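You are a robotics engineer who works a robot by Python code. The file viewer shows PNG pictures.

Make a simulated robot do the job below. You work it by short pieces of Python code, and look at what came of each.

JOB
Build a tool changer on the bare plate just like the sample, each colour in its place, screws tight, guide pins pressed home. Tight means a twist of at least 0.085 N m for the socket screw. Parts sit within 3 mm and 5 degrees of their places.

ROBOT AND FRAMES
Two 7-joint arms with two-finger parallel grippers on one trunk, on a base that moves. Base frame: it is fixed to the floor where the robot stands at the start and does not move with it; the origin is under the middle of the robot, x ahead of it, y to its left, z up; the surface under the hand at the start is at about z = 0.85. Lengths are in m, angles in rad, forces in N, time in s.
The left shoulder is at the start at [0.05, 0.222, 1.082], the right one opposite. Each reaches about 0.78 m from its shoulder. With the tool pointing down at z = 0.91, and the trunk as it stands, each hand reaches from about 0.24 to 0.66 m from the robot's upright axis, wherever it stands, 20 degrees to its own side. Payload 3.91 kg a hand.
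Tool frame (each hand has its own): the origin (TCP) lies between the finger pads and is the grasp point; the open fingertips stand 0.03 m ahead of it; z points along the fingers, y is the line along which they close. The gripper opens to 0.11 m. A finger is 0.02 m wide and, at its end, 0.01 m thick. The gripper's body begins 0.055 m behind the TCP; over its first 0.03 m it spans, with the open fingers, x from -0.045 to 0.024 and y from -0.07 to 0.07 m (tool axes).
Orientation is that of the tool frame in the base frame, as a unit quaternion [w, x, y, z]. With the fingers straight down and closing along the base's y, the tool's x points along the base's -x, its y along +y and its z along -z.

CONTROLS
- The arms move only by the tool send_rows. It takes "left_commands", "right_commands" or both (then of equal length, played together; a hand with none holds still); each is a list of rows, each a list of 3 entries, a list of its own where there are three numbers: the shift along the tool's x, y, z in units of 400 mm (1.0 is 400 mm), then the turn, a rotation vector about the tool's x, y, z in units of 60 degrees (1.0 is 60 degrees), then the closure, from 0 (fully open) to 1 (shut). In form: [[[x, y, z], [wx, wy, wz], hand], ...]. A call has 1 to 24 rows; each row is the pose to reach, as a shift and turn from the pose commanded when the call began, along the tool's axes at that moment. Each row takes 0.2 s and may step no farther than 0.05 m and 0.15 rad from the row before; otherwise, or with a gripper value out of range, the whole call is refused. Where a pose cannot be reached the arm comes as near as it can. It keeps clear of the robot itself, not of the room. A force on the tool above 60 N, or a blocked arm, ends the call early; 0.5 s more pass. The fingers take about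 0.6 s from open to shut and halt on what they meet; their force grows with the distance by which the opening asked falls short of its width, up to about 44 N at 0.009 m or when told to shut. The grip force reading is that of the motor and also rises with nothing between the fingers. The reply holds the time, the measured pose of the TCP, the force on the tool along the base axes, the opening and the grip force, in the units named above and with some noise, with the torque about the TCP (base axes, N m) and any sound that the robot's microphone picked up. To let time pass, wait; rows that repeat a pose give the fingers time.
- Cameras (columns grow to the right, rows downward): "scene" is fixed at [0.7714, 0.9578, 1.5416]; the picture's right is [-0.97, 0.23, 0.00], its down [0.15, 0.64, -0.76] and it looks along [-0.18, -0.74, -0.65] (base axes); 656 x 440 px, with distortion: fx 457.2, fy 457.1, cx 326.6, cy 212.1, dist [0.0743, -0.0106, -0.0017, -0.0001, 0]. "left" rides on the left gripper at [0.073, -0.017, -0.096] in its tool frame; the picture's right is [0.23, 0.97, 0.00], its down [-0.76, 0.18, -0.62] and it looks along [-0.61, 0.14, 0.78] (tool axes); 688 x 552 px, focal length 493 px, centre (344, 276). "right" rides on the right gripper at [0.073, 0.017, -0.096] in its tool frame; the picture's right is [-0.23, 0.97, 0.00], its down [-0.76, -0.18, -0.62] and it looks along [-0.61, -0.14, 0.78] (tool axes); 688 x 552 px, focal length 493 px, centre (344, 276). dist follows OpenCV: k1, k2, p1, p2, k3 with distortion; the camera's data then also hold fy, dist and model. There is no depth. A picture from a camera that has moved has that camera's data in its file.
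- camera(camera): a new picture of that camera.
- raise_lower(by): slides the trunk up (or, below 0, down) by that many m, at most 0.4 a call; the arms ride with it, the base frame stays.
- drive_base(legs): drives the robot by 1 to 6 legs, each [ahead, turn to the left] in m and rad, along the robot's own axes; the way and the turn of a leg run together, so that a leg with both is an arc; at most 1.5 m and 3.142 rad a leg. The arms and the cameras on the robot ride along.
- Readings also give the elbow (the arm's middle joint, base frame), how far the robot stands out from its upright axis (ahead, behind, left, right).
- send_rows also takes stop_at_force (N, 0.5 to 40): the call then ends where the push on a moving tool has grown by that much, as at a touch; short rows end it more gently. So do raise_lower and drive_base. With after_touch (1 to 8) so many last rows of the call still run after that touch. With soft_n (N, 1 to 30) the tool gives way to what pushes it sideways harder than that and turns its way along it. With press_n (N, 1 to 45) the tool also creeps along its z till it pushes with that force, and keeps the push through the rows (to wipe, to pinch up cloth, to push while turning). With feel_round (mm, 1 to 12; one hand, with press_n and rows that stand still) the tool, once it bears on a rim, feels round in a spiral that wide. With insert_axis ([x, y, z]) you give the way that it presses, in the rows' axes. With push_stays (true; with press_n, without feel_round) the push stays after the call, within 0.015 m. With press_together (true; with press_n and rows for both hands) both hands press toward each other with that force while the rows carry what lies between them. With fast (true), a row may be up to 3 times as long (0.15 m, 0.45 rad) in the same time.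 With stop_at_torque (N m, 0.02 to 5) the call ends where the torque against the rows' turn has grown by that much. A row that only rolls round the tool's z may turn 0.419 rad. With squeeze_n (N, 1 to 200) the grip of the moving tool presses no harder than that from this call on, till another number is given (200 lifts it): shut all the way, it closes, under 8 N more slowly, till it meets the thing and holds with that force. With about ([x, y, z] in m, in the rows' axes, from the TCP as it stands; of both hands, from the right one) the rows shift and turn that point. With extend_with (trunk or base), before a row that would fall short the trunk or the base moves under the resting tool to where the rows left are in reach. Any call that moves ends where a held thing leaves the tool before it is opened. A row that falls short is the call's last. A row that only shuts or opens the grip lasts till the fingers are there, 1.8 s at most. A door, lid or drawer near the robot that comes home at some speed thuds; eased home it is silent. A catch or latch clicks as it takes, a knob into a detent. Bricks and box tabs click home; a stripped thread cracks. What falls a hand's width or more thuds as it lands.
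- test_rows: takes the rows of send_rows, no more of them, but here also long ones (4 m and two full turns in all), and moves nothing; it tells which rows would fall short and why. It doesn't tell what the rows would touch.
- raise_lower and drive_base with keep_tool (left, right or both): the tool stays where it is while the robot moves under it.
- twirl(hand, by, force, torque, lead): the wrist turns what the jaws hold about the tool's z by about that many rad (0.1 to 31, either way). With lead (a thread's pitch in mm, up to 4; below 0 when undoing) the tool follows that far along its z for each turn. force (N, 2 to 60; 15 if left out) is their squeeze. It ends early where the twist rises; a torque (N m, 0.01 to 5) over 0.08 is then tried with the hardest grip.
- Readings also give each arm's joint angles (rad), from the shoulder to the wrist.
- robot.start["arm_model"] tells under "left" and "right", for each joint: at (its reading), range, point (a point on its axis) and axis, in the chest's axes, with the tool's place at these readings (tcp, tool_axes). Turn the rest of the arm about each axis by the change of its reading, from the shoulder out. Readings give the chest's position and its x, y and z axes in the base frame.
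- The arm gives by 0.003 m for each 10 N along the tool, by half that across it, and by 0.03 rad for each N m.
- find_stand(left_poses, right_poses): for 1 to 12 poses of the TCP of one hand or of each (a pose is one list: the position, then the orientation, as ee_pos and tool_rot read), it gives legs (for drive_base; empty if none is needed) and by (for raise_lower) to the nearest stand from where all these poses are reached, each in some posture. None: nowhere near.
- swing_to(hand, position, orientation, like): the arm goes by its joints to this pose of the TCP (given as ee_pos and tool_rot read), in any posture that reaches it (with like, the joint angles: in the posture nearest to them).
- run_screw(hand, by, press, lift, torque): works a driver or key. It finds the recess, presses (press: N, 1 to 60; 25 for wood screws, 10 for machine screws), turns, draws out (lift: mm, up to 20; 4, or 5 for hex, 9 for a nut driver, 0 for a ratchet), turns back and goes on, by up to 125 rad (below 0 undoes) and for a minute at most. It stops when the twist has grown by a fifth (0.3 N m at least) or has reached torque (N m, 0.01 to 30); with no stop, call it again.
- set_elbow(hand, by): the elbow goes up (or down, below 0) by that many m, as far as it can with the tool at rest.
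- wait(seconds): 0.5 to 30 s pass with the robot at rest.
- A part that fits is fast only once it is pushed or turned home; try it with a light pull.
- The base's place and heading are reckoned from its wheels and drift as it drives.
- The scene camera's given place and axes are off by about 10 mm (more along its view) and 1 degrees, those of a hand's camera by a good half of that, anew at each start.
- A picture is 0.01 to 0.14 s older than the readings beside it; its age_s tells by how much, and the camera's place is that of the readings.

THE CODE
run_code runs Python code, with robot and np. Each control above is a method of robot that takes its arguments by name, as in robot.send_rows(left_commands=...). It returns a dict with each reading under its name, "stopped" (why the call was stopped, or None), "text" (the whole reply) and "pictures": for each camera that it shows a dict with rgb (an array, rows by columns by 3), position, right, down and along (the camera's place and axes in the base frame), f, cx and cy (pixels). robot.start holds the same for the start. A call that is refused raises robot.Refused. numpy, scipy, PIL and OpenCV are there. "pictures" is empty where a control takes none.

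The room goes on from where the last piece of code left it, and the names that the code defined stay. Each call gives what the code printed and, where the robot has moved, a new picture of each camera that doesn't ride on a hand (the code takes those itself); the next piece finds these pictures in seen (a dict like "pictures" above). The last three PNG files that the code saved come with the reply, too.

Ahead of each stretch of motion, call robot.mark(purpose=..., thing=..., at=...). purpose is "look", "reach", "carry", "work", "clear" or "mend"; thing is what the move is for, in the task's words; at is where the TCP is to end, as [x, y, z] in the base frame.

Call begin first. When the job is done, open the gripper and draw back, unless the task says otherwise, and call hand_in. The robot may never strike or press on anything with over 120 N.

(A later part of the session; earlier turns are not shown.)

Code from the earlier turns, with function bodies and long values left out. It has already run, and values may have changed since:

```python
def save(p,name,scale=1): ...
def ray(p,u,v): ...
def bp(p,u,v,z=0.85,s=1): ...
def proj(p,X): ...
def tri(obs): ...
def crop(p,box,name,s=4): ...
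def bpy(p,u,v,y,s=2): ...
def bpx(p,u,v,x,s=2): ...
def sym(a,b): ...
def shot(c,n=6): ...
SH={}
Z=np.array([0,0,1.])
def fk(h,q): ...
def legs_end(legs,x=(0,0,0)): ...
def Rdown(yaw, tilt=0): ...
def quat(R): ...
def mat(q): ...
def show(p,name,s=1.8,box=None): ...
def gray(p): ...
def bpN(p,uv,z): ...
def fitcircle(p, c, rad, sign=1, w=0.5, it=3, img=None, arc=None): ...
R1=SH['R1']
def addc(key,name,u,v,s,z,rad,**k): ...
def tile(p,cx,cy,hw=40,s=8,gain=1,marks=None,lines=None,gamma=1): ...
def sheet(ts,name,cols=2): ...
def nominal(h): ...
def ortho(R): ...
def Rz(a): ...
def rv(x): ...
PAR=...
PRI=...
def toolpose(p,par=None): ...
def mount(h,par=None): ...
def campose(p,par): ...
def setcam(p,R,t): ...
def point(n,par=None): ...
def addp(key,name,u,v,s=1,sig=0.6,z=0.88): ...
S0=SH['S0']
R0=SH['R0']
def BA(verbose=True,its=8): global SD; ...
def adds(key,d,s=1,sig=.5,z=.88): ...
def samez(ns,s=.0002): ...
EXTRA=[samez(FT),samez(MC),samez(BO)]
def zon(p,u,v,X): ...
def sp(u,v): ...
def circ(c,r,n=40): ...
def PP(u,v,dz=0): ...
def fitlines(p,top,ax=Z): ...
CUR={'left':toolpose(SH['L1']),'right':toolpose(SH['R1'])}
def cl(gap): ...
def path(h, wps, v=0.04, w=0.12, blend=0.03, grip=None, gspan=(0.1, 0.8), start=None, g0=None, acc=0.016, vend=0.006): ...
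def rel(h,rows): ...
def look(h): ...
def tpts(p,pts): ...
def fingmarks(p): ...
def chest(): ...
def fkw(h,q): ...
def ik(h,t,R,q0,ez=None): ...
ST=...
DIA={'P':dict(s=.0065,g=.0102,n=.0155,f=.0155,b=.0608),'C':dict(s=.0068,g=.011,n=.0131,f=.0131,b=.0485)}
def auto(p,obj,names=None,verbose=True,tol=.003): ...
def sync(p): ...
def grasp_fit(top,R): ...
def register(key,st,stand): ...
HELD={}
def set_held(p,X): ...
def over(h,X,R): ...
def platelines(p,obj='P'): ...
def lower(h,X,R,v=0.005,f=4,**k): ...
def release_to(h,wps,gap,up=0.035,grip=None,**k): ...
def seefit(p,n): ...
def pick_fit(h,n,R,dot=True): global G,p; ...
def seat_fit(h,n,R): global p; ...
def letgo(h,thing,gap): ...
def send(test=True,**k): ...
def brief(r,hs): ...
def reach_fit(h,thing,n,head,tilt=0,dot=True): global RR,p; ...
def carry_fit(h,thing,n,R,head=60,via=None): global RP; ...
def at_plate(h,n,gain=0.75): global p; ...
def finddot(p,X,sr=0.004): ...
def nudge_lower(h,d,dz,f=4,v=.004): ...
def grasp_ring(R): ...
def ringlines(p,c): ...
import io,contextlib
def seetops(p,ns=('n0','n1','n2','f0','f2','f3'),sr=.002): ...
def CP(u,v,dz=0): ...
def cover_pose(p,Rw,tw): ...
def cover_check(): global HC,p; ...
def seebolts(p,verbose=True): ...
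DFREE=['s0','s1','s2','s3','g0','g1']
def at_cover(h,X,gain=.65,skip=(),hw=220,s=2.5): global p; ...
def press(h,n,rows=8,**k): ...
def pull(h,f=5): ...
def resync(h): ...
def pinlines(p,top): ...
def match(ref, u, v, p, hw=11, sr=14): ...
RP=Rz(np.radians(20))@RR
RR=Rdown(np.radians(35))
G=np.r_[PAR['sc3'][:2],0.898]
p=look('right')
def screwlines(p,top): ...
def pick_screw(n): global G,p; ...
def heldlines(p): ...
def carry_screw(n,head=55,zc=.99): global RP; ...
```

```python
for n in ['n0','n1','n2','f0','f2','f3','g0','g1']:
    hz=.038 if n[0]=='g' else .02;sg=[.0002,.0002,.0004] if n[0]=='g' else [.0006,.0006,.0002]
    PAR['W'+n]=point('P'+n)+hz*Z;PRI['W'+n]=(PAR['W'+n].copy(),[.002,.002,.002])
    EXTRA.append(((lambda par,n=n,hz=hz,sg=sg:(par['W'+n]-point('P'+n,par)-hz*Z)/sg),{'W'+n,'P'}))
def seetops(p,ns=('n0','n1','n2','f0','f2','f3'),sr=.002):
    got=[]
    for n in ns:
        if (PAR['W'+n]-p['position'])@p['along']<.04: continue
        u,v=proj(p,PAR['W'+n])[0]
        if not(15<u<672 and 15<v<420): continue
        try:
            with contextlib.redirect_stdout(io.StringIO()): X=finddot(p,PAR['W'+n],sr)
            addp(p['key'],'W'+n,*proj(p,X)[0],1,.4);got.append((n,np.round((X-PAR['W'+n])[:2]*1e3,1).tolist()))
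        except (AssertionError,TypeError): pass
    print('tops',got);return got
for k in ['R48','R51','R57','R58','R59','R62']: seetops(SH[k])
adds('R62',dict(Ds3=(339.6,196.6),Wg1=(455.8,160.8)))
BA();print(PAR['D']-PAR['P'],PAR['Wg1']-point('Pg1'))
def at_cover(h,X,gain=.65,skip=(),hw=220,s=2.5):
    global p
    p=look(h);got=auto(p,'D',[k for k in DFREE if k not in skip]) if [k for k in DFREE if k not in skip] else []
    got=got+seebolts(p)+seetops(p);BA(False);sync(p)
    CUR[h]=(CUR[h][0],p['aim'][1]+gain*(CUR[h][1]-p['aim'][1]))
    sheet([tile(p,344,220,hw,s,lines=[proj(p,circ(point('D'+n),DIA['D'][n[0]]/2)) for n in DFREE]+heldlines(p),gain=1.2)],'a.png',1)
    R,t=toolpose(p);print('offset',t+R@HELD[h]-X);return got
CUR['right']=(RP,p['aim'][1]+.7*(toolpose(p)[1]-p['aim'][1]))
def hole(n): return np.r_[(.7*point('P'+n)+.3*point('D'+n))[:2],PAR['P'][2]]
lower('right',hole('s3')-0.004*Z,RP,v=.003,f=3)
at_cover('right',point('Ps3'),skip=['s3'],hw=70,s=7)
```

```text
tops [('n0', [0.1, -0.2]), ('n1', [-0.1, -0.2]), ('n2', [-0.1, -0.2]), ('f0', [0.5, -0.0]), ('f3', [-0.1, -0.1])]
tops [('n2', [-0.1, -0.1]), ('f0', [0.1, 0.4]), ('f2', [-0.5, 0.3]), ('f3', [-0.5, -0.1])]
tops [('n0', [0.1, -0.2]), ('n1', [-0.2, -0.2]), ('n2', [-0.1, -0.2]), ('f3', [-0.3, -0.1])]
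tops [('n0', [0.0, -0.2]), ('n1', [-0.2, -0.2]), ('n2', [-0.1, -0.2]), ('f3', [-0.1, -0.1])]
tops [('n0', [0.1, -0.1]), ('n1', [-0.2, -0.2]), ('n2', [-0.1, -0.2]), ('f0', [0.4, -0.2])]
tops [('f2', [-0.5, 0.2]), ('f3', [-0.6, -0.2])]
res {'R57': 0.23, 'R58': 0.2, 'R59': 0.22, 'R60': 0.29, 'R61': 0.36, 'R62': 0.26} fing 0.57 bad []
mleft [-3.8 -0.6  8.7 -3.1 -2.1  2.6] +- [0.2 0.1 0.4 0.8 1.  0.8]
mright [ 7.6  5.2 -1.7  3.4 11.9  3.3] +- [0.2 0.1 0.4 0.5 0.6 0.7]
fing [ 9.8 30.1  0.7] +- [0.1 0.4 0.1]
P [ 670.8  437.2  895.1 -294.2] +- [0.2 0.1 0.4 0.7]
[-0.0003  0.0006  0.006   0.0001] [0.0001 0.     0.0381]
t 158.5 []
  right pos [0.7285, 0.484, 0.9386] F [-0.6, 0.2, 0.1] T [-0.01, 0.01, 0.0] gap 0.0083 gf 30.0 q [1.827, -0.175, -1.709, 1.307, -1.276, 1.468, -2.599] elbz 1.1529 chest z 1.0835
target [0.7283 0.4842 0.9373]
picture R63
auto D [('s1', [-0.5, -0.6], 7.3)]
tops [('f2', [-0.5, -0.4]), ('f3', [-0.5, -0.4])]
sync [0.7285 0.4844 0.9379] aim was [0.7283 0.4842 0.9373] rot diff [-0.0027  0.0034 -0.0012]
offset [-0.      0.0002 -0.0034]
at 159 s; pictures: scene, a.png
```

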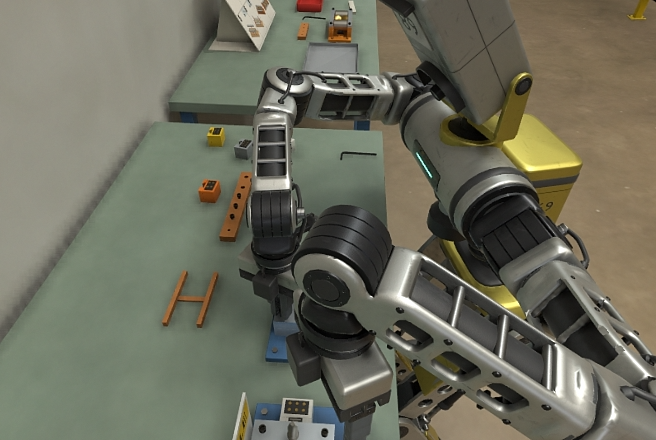

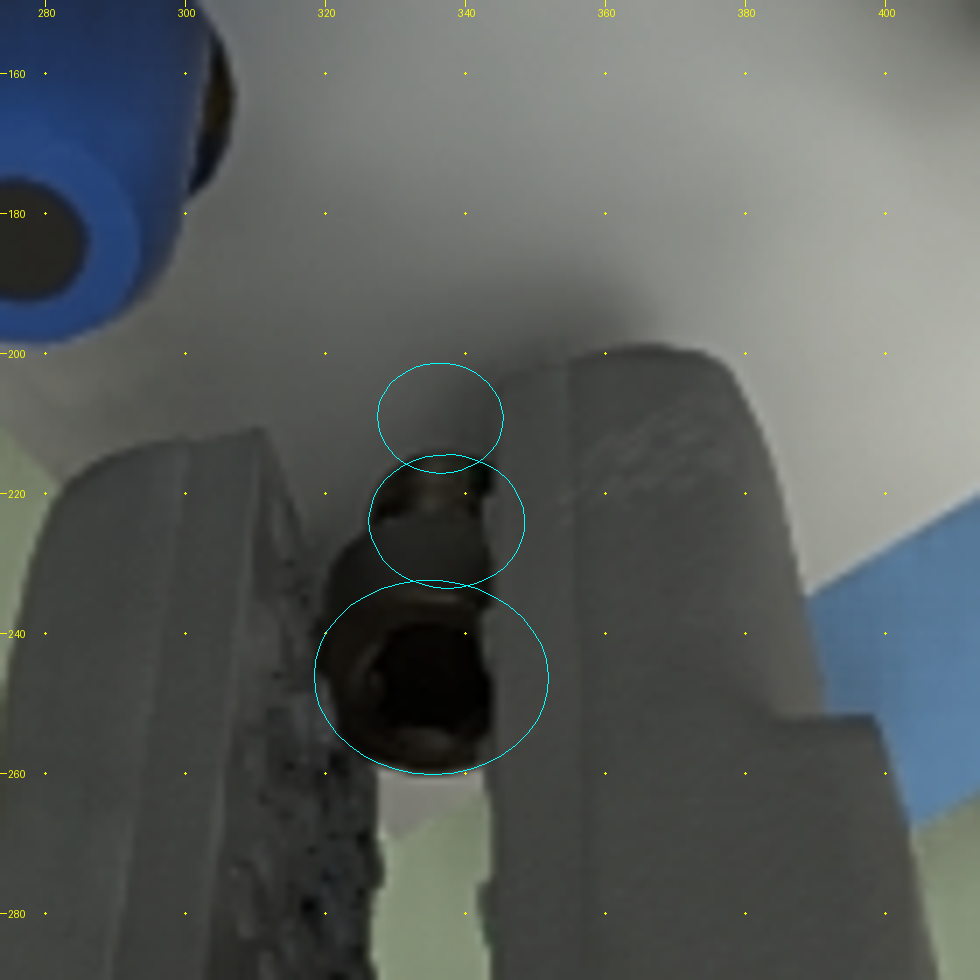

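```python
R,t=CUR['right']
send(right=[(t-Z*z,R,1.) for z in (.0015,.003,.0045)],stop_at_force=3)
at_cover('right',point('Ps3'),skip=['s3'],hw=70,s=7)
```

```text
t 160.0 ["stopped in row 3 (right hand): the force on the tool changed by as much as was asked; the commanded pose now lies on the row's line, as far along as the tool got"]
  right pos [0.7289, 0.4852, 0.933] F [-0.2, -0.2, 0.5] T [0.04, -0.03, -0.03] gap 0.0083 gf 29.2 q [1.819, -0.176, -1.716, 1.307, -1.283, 1.461, -2.599] elbz 1.1482 chest z 1.0835
picture R64
auto D [('s1', [-0.0, 0.5], 7.3)]
tops [('f2', [-0.1, 0.6]), ('f3', [-0.1, 0.6])]
sync [0.729  0.4845 0.9337] aim was [0.7289 0.4852 0.933 ] rot diff [-0.0036  0.0016 -0.002 ]
offset [ 0.0006  0.0004 -0.0076]
at 160 s; pictures: scene, a.png
```

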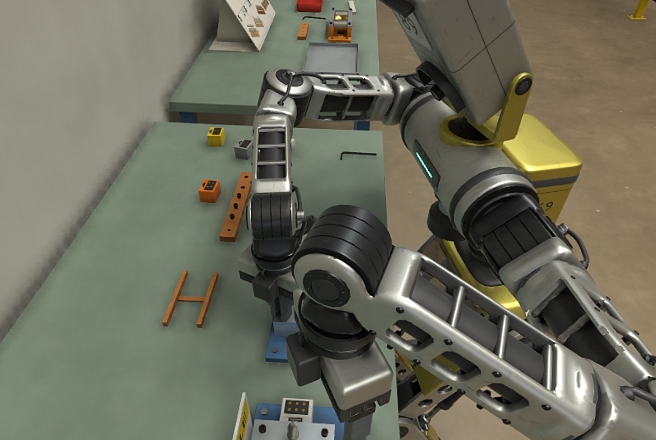

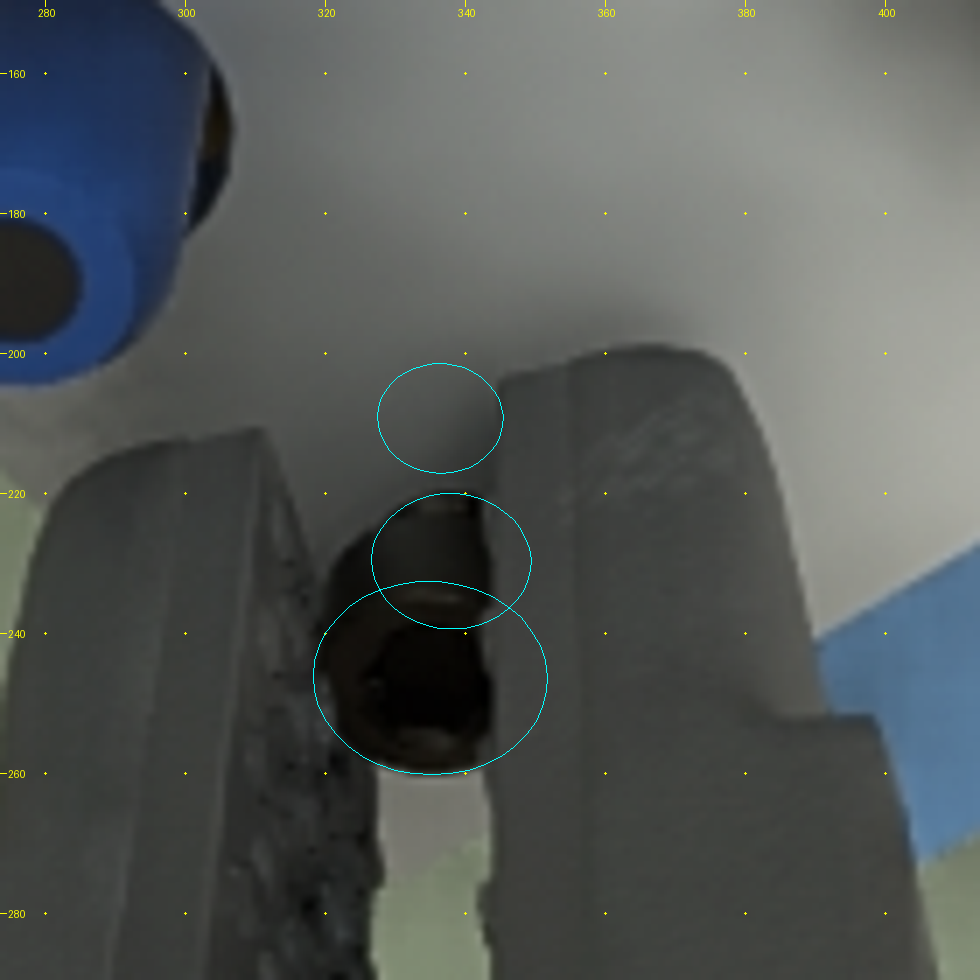

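```python
letgo('right','socket screw',.022);DFREE.remove('s3')
def reach_screw(n,head):
    global RR,G,p
    RR=Rdown(np.radians(head));G=np.r_[PAR[n][:2],0.897]
    robot.mark(purpose="reach",thing="socket screw",at=G.tolist())
    send(right=path('right',[(np.r_[CUR['right'][1][:2],.985],CUR['right'][0]),(G+.07*Z,RR),(G+.021*Z,RR)],blend=.028,v=.045))
    p=look('right');u,v,sc=match(SH['R60'],338.5,213.8,p,22);print(u,v,sc,proj(p,PAR[n]))
    sheet([tile(p,340,205,50,5,marks=[(u,v)],gain=2)],'c.png',1)
    assert sc>.9
    addp(p['key'],n,u,v,1,.5);BA(False);sync(p)
def grip_screw(n):
    pick_screw(n);u,v,sc=match(SH['R61'],335,247,p,13,8);print(u,v,sc)
    sheet([tile(p,337,235,40,8,marks=[(u,v)],lines=screwlines(p,bp(p,u,v,PAR[n][2])),gain=3)],'c.png',1)
    set_held(p,bp(p,u,v,PAR[n][2])-0.022*Z)
reach_screw('sc2',28);grip_screw('sc2');carry_screw('s1',55,zc=1.0)
```

```text
t 160.5 []
  right pos [0.728, 0.4829, 0.9335] F [-0.3, -1.2, 0.3] T [-0.04, -0.03, 0.02] gap 0.0223 gf 0.0 q [1.82, -0.173, -1.716, 1.314, -1.283, 1.459, -2.597] elbz 1.15 chest z 1.0835
t 163.3 []
  right pos [0.7904, 0.1796, 0.9174] F [0.5, -0.2, 1.2] T [0.03, -0.01, 0.01] gap 0.0223 gf 0.1 q [1.819, 0.703, -1.817, 1.724, -1.396, 1.461, -2.679] elbz 1.1328 chest z 1.0832
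picture R65
338.3 213.8 0.9943686127662659 [[337.3592 213.449 ]]
sync [0.7907 0.1794 0.917 ] aim was [0.7915 0.1801 0.918 ] rot diff [-0.0005 -0.0002  0.0021]
t 164.7 []
  right pos [0.792, 0.1803, 0.898] F [-1.9, 0.9, -0.2] T [0.01, 0.0, 0.01] gap 0.0089 gf 20.1 q [1.782, 0.698, -1.829, 1.724, -1.428, 1.428, -2.672] elbz 1.1282 chest z 1.0832
picture R66
335.4 246.4 0.9647770524024963
held point in tool [-0.0009 -0.0002  0.0467]
t 167.8 []
  right pos [0.6474, 0.5084, 0.9544] F [0.4, -0.2, 0.1] T [0.01, -0.04, 0.04] gap 0.0086 gf 30.3 q [1.909, -0.236, -1.655, 1.497, -1.227, 1.445, -2.445] elbz 1.1775 chest z 1.0826
picture R67
auto D []
R67 [('bolt1', -0.1, -0.6)]
tops [('n2', [-0.2, -0.2]), ('f2', [-0.4, -0.3]), ('f3', [-0.5, -0.4])]
sync [0.6477 0.5082 0.9548] aim was [0.6479 0.5081 0.9548] rot diff [-0.0073 -0.0005  0.001 ]
offset [-0.0002 -0.0002  0.013 ]
at 168 s; pictures: scene, c.png, a.png, b.png
```

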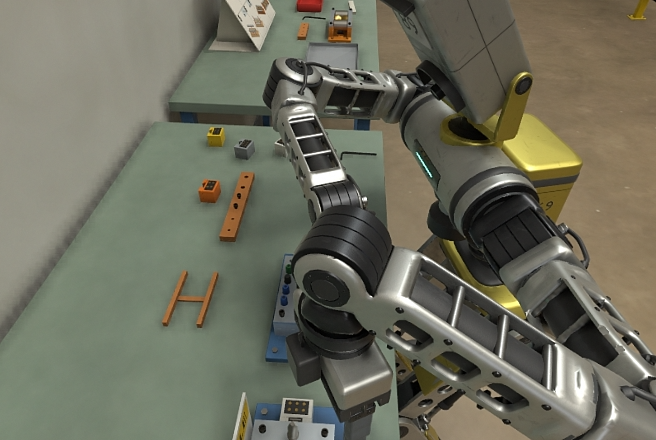

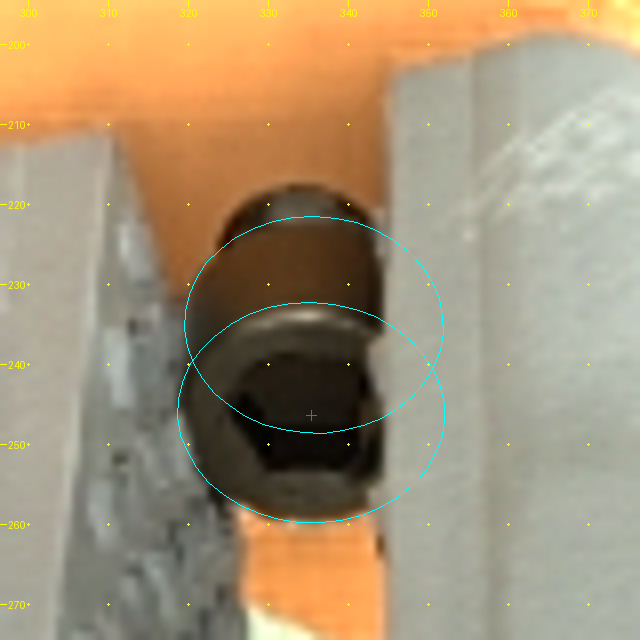

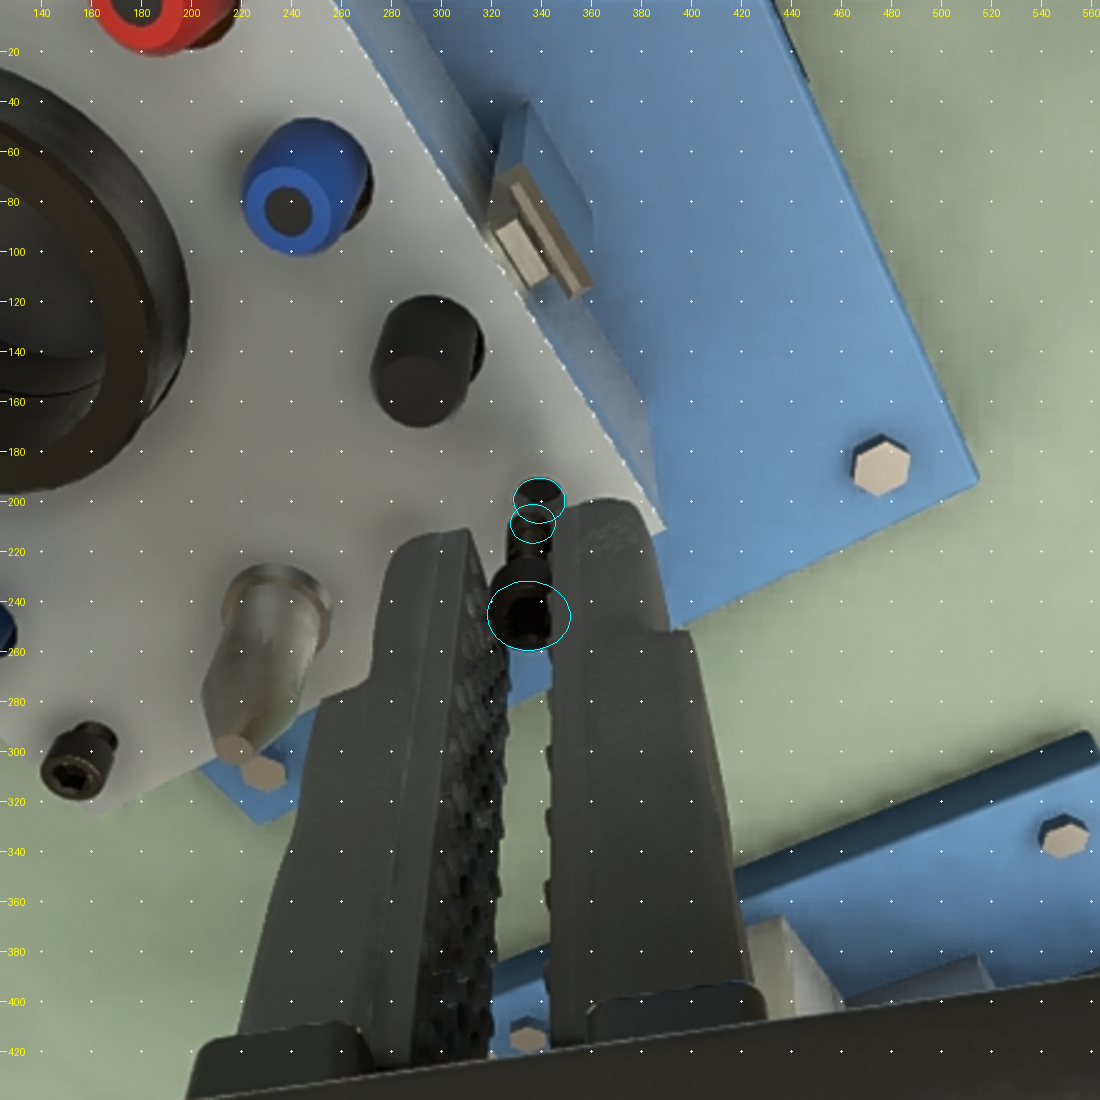

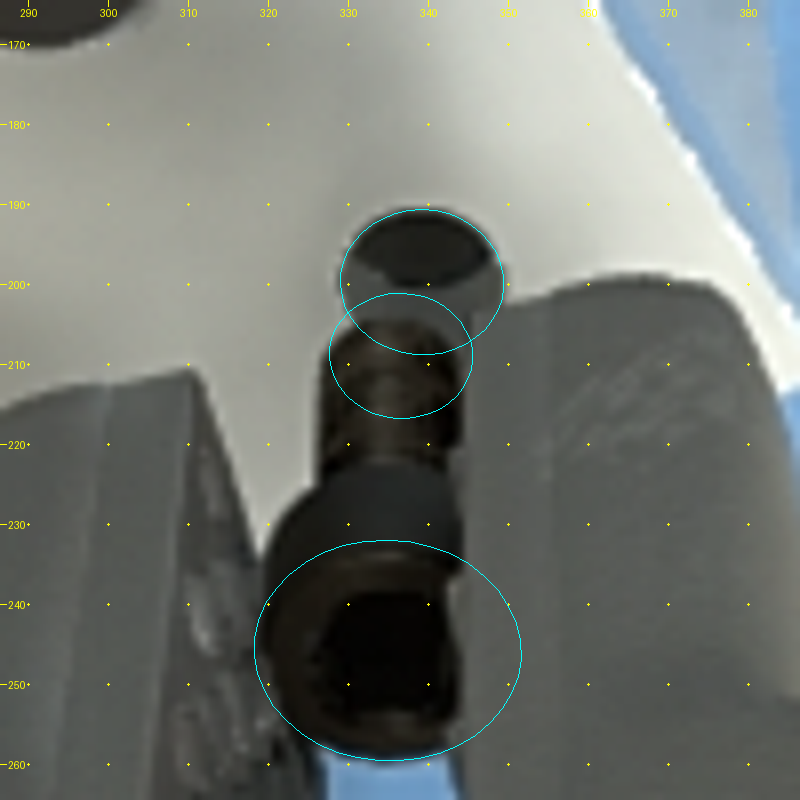

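```python
HELD['right']=HELD['right']+[0,-.0003,0]
def seat_screw(n):
    lower('right',hole(n)-0.0085*Z,RP,v=.0035,f=3)
    at_cover('right',point('P'+n),skip=[n],hw=70,s=7)
    R,t=toolpose(p);ok=(t+R@HELD['right']-point('P'+n))[2]<-.0055
    if ok: letgo('right','socket screw',.022);DFREE.remove(n)
    return ok
if seat_screw('s1'):
    reach_screw('sc1',25);grip_screw('sc1');carry_screw('s2',55,zc=.985)
```

```text
t 169.5 []
  right pos [0.648, 0.5087, 0.934] F [1.3, 1.3, -0.5] T [0.0, -0.05, 0.0] gap 0.0086 gf 30.3 q [1.876, -0.241, -1.689, 1.508, -1.26, 1.408, -2.435] elbz 1.1669 chest z 1.0825
target [0.6476 0.5085 0.9333]
picture R68
auto D []
R68 [('bolt1', -0.4, -0.4)]
tops [('n2', [-0.4, 0.1]), ('f3', [-1.0, 0.3])]
sync [0.6481 0.5086 0.9344] aim was [0.6476 0.5085 0.9333] rot diff [-0.0044 -0.0023  0.0026]
offset [ 0.0006  0.0001 -0.0074]
t 170.1 []
  right pos [0.648, 0.5088, 0.9339] F [0.4, -0.3, 0.4] T [-0.02, -0.02, 0.0] gap 0.0218 gf 0.0 q [1.876, -0.241, -1.689, 1.508, -1.26, 1.408, -2.435] elbz 1.1669 chest z 1.0825
t 173.2 []
  right pos [0.7798, 0.1458, 0.9189] F [-1.0, 0.5, 0.1] T [0.01, 0.04, 0.03] gap 0.0218 gf 0.1 q [1.848, 0.812, -1.847, 1.784, -1.403, 1.461, -2.681] elbz 1.1367 chest z 1.081
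picture R69
337.1 210.60000000000002 0.9887383580207825 [[335.6825 209.8462]]
sync [0.7803 0.1455 0.9187] aim was [0.781  0.1456 0.918 ] rot diff [-0.0018 -0.0032  0.0047]
t 174.8 []
  right pos [0.7804, 0.1466, 0.8973] F [0.7, -0.1, -0.1] T [-0.02, -0.01, 0.02] gap 0.0088 gf 26.5 q [1.805, 0.808, -1.861, 1.785, -1.442, 1.421, -2.672] elbz 1.1277 chest z 1.081
picture R70
335.4 246.6 0.9674156308174133
held point in tool [-0.0002  0.0001  0.0456]
t 177.3 []
  right pos [0.6935, 0.3642, 0.9542] F [0.0, 0.2, -0.7] T [0.03, 0.02, 0.01] gap 0.0086 gf 30.9 q [1.902, 0.243, -1.705, 1.834, -1.272, 1.445, -2.59] elbz 1.1756 chest z 1.0812
picture R71
auto D [('s0', [0.2, -0.0], 7.3)]
R71 [('bolt2', 0.4, -0.4)]
tops [('n0', [0.3, 0.1]), ('n1', [0.3, 0.3]), ('n2', [0.4, 0.4]), ('f2', [0.7, 0.1]), ('f3', [0.8, 0.2])]
sync [0.6932 0.3649 0.9532] aim was [0.693  0.3656 0.9537] rot diff [-0.0047  0.0012  0.0021]
offset [ 0.0002 -0.0009  0.0125]
at 177 s; pictures: scene, c.png, a.png, b.png
```

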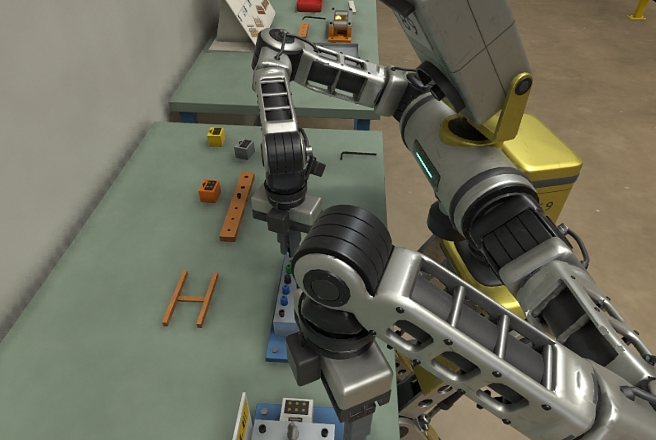

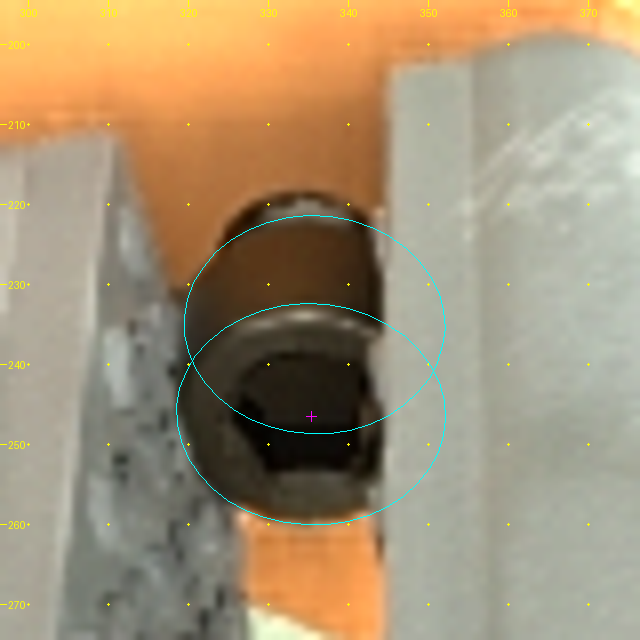

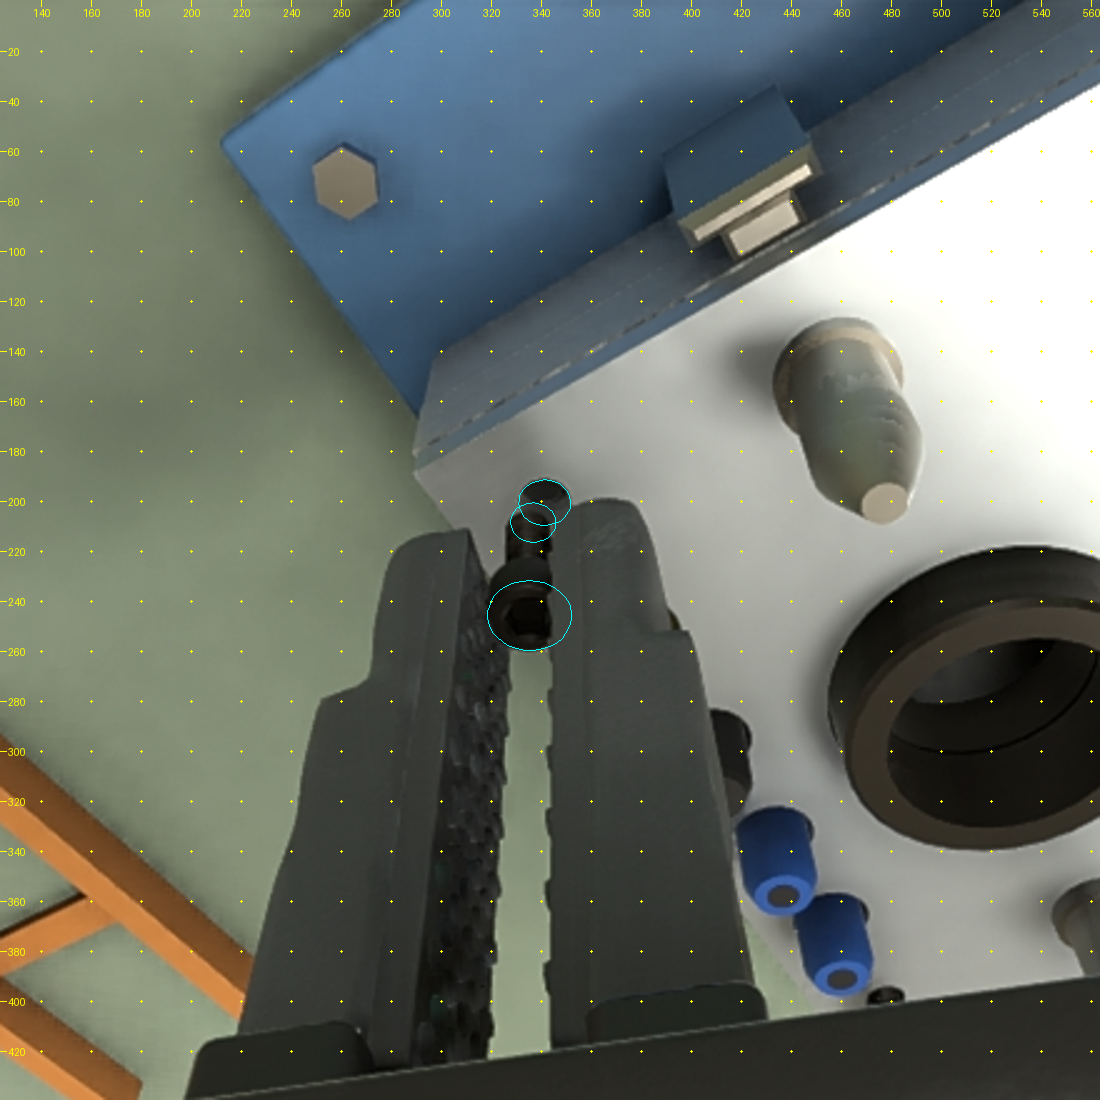

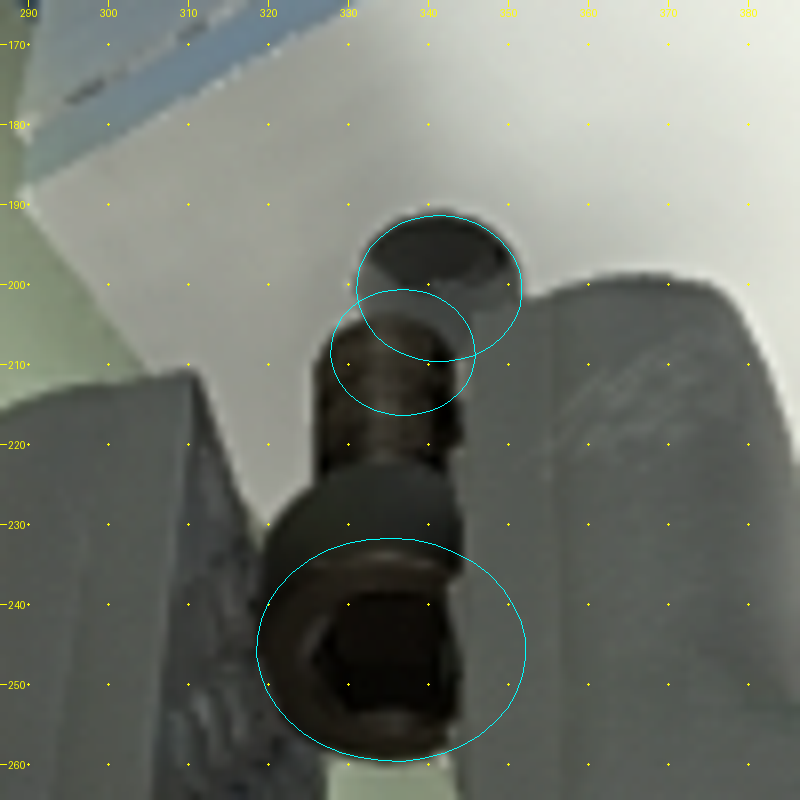

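```python
adds(p['key'],dict(Wg0=(477.5,200.8)))
HELD['right']=np.array([-.0005,-.0006,.046])
if seat_screw('s2'):
    reach_screw('sc0',20);grip_screw('sc0');carry_screw('s0',55,zc=.985)
```

```text
t 179.0 []
  right pos [0.6921, 0.3657, 0.9334] F [1.1, 0.9, 1.0] T [0.04, 0.01, 0.01] gap 0.0087 gf 30.7 q [1.868, 0.236, -1.733, 1.845, -1.316, 1.412, -2.574] elbz 1.1649 chest z 1.0812
target [0.6922 0.3658 0.9326]
picture R72
auto D [('s0', [-0.6, -0.3], 7.3)]
R72 [('bolt2', -0.7, -0.5)]
tops [('n0', [-0.7, -0.3]), ('f2', [-0.6, -0.4])]
sync [0.6932 0.3662 0.9333] aim was [0.6922 0.3658 0.9326] rot diff [-0.0054 -0.001   0.0007]
offset [ 0.0009  0.0003 -0.0079]
t 179.5 []
  right pos [0.692, 0.3657, 0.9332] F [1.3, -0.5, -0.6] T [-0.03, -0.02, -0.01] gap 0.0218 gf 0.0 q [1.868, 0.236, -1.733, 1.845, -1.316, 1.412, -2.574] elbz 1.1649 chest z 1.0812
t 182.1 []
  right pos [0.7707, 0.1117, 0.9172] F [-0.5, 0.1, -0.8] T [-0.02, 0.03, -0.01] gap 0.0218 gf 0.1 q [1.857, 0.92, -1.855, 1.82, -1.415, 1.477, -2.662] elbz 1.134 chest z 1.0807
picture R73
337.1 213.8 0.9815716743469238 [[334.9884 212.6581]]
sync [0.7701 0.1111 0.9168] aim was [0.7705 0.1113 0.918 ] rot diff [0.0024 0.0029 0.0042]
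t 183.8 []
  right pos [0.7713, 0.11, 0.8974] F [-0.5, 0.3, 0.1] T [0.0, -0.01, -0.02] gap 0.0089 gf 29.4 q [1.817, 0.918, -1.868, 1.82, -1.449, 1.438, -2.66] elbz 1.124 chest z 1.0807
picture R74
335.2 246.8 0.9584230780601501
held point in tool [-0.0002 -0.0001  0.0454]
t 186.6 []
  right pos [0.6109, 0.3908, 0.9531] F [-0.4, -0.3, 0.6] T [0.02, 0.02, -0.03] gap 0.0089 gf 28.7 q [1.951, 0.143, -1.656, 2.028, -1.243, 1.389, -2.302] elbz 1.1896 chest z 1.0827
picture R75
R75 [('bolt1', -0.4, -0.9), ('bolt2', -0.3, 0.4)]
tops [('n2', [-0.6, -0.5]), ('f0', [-0.7, 0.1])]
sync [0.6117 0.3904 0.9542] aim was [0.6125 0.39   0.9535] rot diff [-0.0049 -0.0047  0.0019]
offset [-0.0005  0.0002  0.0137]
at 187 s; pictures: scene, c.png, a.png, b.png
```

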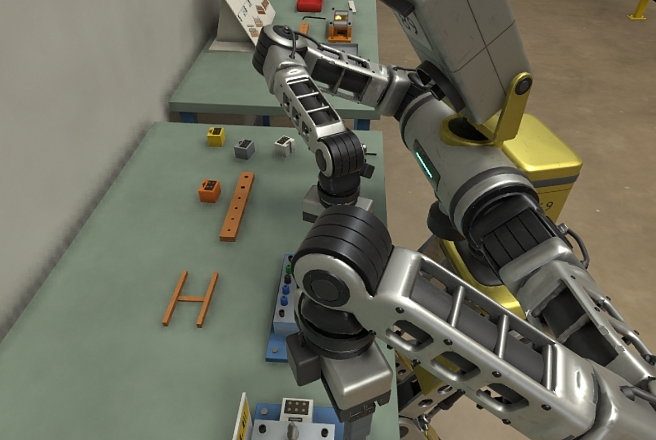

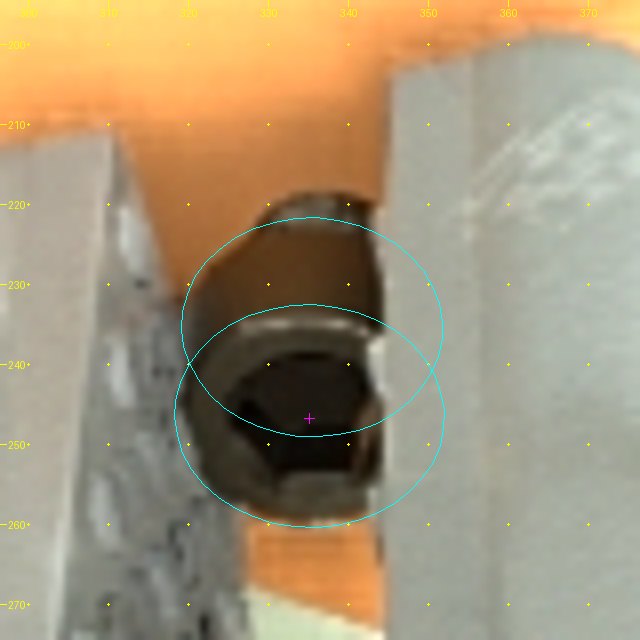

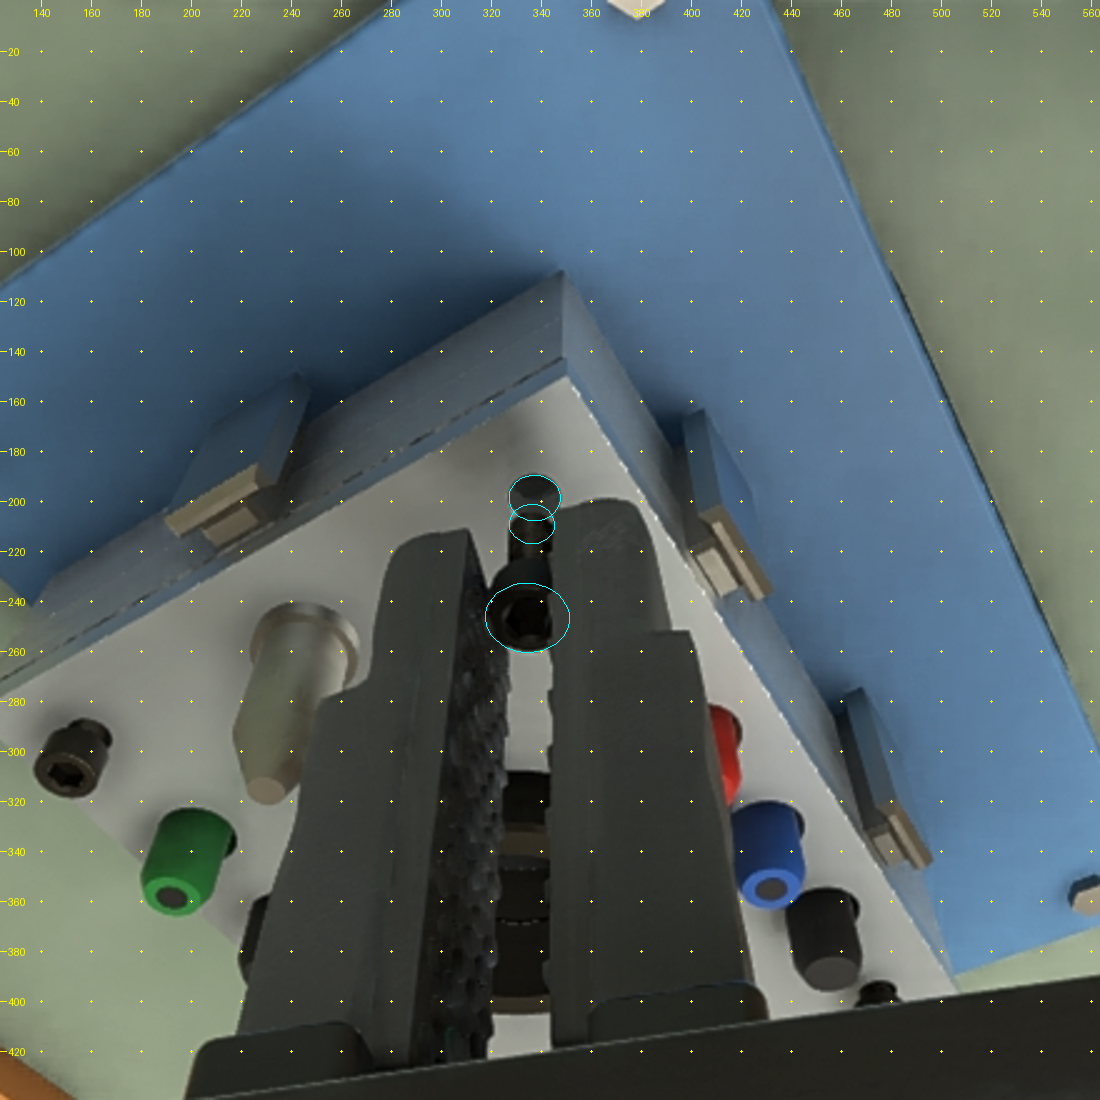

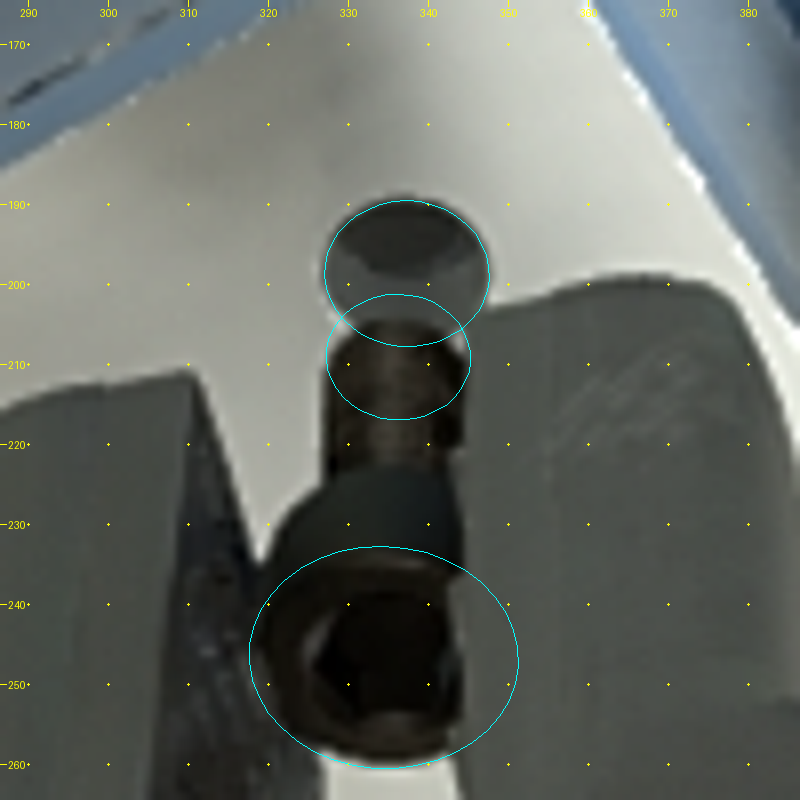

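```python
HELD['right']=np.array([-.0005,-.0002,.0459])
print(seat_screw('s0'))
U=Rz(PAR['P'][3])[:,0];V=Rz(PAR['P'][3])[:,1];TH=PAR['P'][3]
def toP(X): return np.round(Rz(-PAR['P'][3])@(X-PAR['P'][:3])*1e3,1)
for k,pts,z in [('L8',[(299,141),(362,133.7),(363,147.5),(300,155.3),(314,155),(349.5,150),(315,168),(350.5,164.5)],-.003),('L8',[(302.3,146.3),(359.3,140),(359.5,145.2),(302.8,151.5),(317,155),(347.2,151.7),(347.7,162.3),(317.6,166)],0),('R71',[(399,92.5),(446.7,65),(449,68.8),(402,96.3)],0),('R62',[(445.5,173),(490,144.5)],0)]:
    print(k,[toP(bp(SH[k],u,v,PAR['P'][2]+z))[:2].tolist() for u,v in pts])
q=SH['R30'];o=np.array([bp(q,u,v,PAR['orA'][2]) for u,v in [(175.5,29.5),(177,17.5),(161,14.5),(218.5,37),(219,25),(234.5,27.5),(235.5,7),(281,48.5),(283.5,16)]])
e=o[7]-o[0];e/=np.linalg.norm(e);print(np.round(np.stack([(o-o[7])@e,(o-o[7])@np.cross(Z,e)],1)*1e3,1))
sheet([tile(SH['R30'],215,50,80,6)],'a.png',1)
sheet([tile(SH['S0'],215,137,20,12),tile(SH['L13'],440,80,50,4.8),tile(SH['L13'],175,45,50,4.8),tile(SH['L13'],420,215,50,4.8)],'b.png')
```

```text
t 188.4 []
  right pos [0.612, 0.3898, 0.9338] F [-0.6, -0.8, 2.7] T [-0.01, 0.07, 0.01] gap 0.0089 gf 28.9 q [1.932, 0.136, -1.707, 2.04, -1.285, 1.342, -2.293] elbz 1.1812 chest z 1.0803
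target [0.6121 0.39   0.9325]
picture R76
R76 [('bolt2', 0.2, -0.3)]
tops [('n2', [0.2, 0.1]), ('f0', [0.4, -0.1])]
sync [0.6125 0.3901 0.9336] aim was [0.6121 0.39   0.9325] rot diff [-0.0019 -0.0035  0.0007]
offset [ 0.0005  0.0002 -0.0074]
t 189.0 []
  right pos [0.6121, 0.3898, 0.9338] F [-0.9, 0.3, 0.8] T [0.0, 0.0, 0.06] gap 0.0217 gf 0.0 q [1.932, 0.136, -1.707, 2.04, -1.285, 1.342, -2.293] elbz 1.1812 chest z 1.0803
True
L8 [[-62.7, 25.5], [-62.8, 42.9], [-59.0, 42.9], [-58.8, 25.2], [-58.5, 29.1], [-58.7, 39.1], [-54.9, 28.9], [-54.7, 39.0]]
L8 [[-61.7, 26.3], [-61.6, 41.8], [-60.3, 41.7], [-60.3, 26.2], [-58.9, 29.9], [-58.9, 38.2], [-56.0, 38.1], [-55.9, 29.7]]
R71 [[8.1, -81.8], [-7.8, -81.7], [-7.9, -80.3], [7.9, -80.3]]
R62 [[8.3, 79.4], [-8.9, 79.1]]
[[-27.5  -0. ]
 [-27.    2.9]
 [-31.    2.9]
 [-16.4   0.1]
 [-16.3   3. ]
 [-12.3   3. ]
 [-12.2   7.9]
 [  0.    0. ]
 [ -0.1   7.8]]
at 189 s; pictures: scene, a.png, b.png
```

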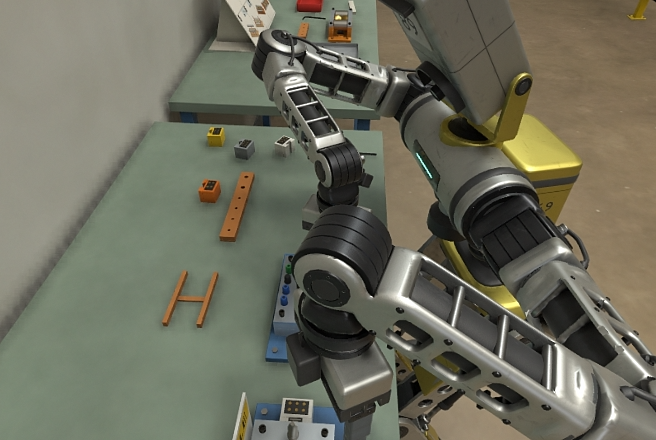

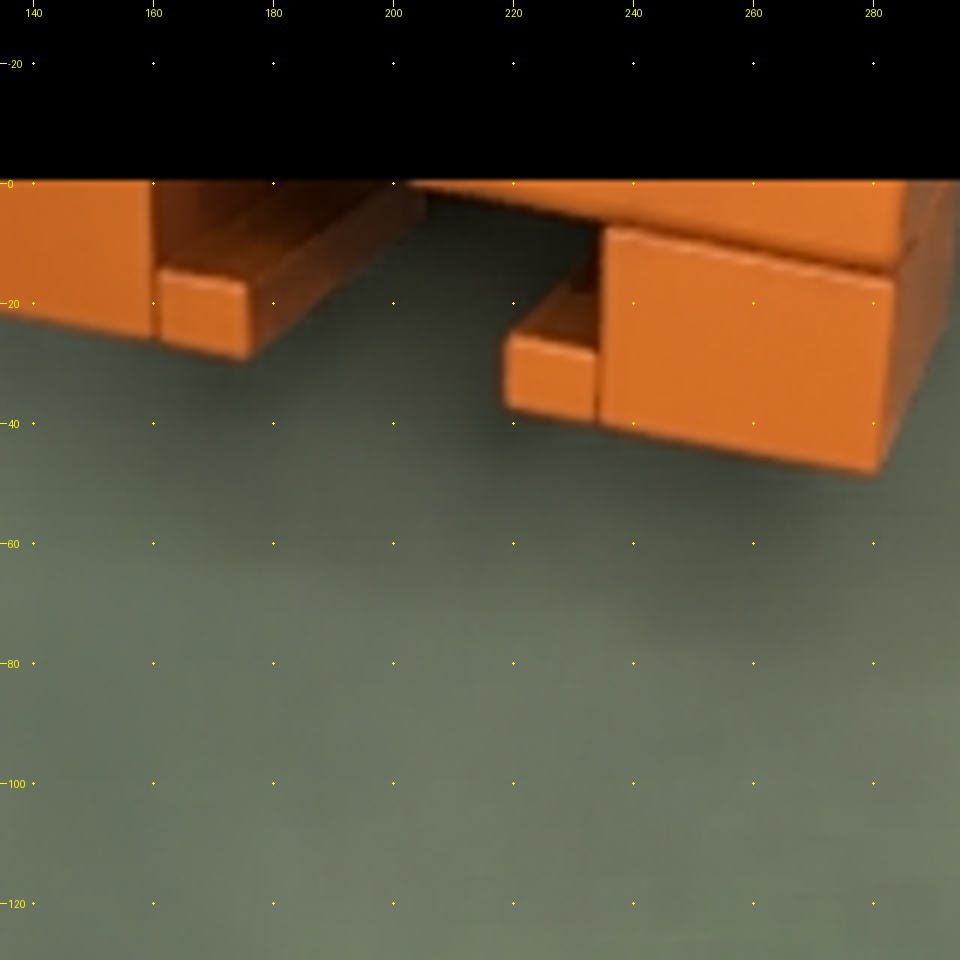

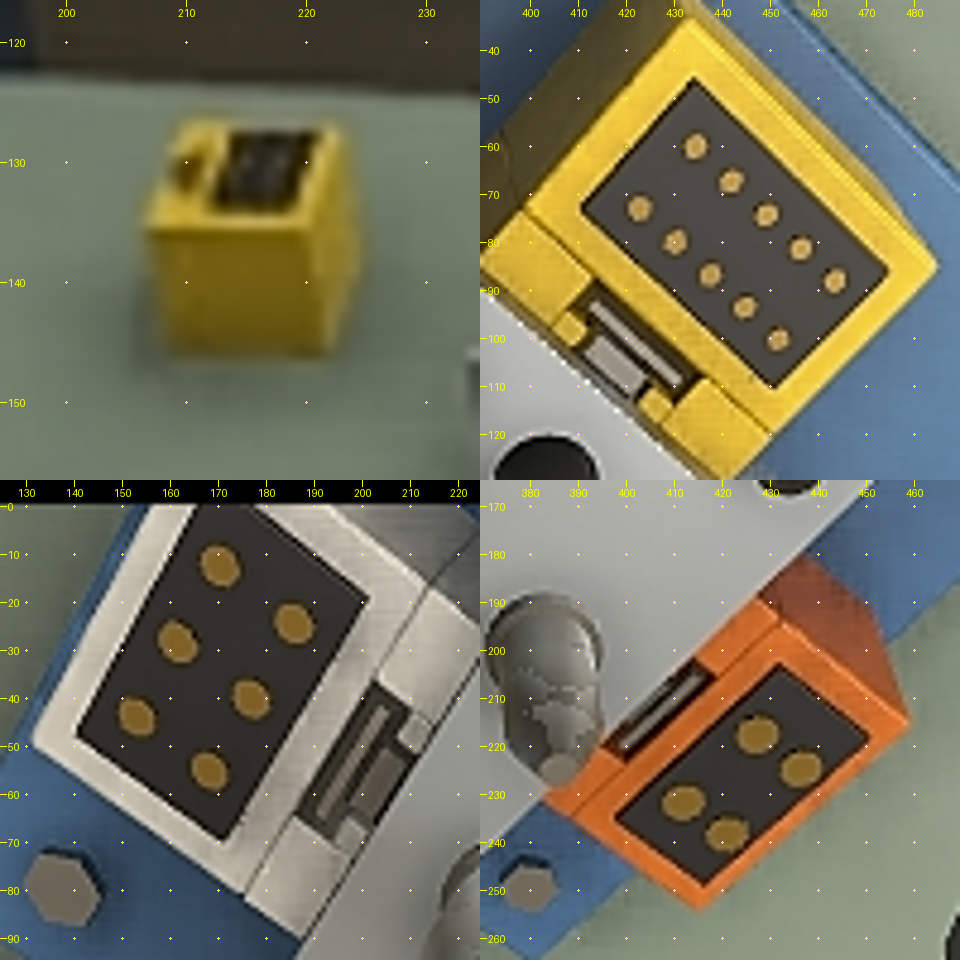

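```python
ZM=PAR['orA'][2]
MOD={}
def ang(d): return np.arctan2(d[1],d[0])
c=np.mean([PAR['w'+k] for k in 'ABCD'],0);MOD['white']=np.r_[c,ang(PAR['wA']+PAR['wB']-2*c)]
c=np.mean([PAR['gr'+k] for k in 'ABCD'],0);MOD['grey']=np.r_[c,ang(PAR['grC']+PAR['grD']-2*c)]
MOD['orange']=np.r_[(PAR['orA']+PAR['orC'])/2,ang(PAR['orB']-PAR['orA'])-np.pi/2]
y=[bp(S0,u,v,ZM) for u,v in [(223.2,126.8),(220.7,135.5),(206.6,135.3)]];print(y,np.degrees(ang(y[1]-y[0]))-90,np.degrees(ang(y[2]-y[1])))
y2=[bp(R0,u,v,ZM-.032,1.5) for u,v in [(531,588),(584,588)]];print(y2,np.degrees(ang(y2[1]-y2[0]))-90)
MOD['yellow']=np.r_[(y[0]+y[2])/2,ang(y2[1]-y2[0])-np.pi/2]
for k,m in MOD.items(): print(k,m,np.degrees(m[3]))
q0=np.array(ST['right_joint angles'])
for tl in [0,8,14]:
    print(tl,ik('right',MOD['yellow'][:3]+.016*Z,Rdown(MOD['yellow'][3],np.radians(tl)),q0,1.09))
KEY=[bp(R0,u,v,ZM-.0295,1.5) for u,v in [(711,22),(671,208),(728,214)]];print(KEY,np.linalg.norm(KEY[1]-KEY[0]),np.linalg.norm(KEY[2]-KEY[1]),np.degrees(ang(KEY[1]-KEY[0])))
def toM(m,X): return np.round(Rz(-m[3])@(X-m[:3])*1e3,1)[:2].tolist()
print([toM(MOD['white'],bp(R0,u,v,ZM)) for u,v in [(413.5,294),(442.3,308.3),(430.5,320.5),(402,307)]])
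print([toM(MOD['orange'],bp(R1,u,v,ZM)) for u,v in [(156.8,221.5),(197,224.5),(199.5,243.8),(159.8,240.8)]])
sheet([tile(R0,370,400,35,8),tile(SH['R18'],*proj(SH['R18'],MOD['yellow'][:3])[0],70,4),tile(R0,465,80,70,4,1.5)],'a.png')
```

```text
[array([ 0.7835, -0.1787,  0.8833]), array([ 0.793 , -0.1354,  0.8833]), array([ 0.829 , -0.1439,  0.8833])] -12.35511388281283 -13.38631916437704
[array([ 0.7855, -0.1781,  0.8513]), array([ 0.7949, -0.1359,  0.8513])] -12.589551416689602
white [ 0.6331 -0.0757  0.8833  2.3673] 135.63732954460454
grey [ 0.7379 -0.0859  0.8833 -0.533 ] -30.5403609362304
orange [ 0.8342  0.0744  0.8833 -0.3544] -20.304406205861913
yellow [ 0.8063 -0.1613  0.8833 -0.2197] -12.589551416689607
0 (array([ 1.6537,  1.1167, -1.6728,  1.079 , -1.5258,  1.5635, -2.9972]), np.float64(6.622088329318127e-07))
8 (array([ 1.6757,  1.2194, -1.6954,  1.2472, -1.5576,  1.4209, -2.9298]), np.float64(4.6463243261588706e-07))
14 (array([ 1.7023,  1.289 , -1.7319,  1.3572, -1.5895,  1.3078, -2.8839]), np.float64(3.7993132241551044e-07))
[array([ 0.3989, -0.0079,  0.8538]), array([ 0.4856, -0.0351,  0.8538]), array([ 0.4959, -0.0051,  0.8538])] 0.0908963664286585 0.031658830530729036 -17.41052578783048
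[[4.2, 16.5], [4.2, -17.9], [-14.6, -18.0], [-14.8, 16.2]]
[[-13.4, -17.7], [-13.5, 15.9], [6.3, 16.2], [6.2, -17.9]]
at 189 s; pictures: a.png
```

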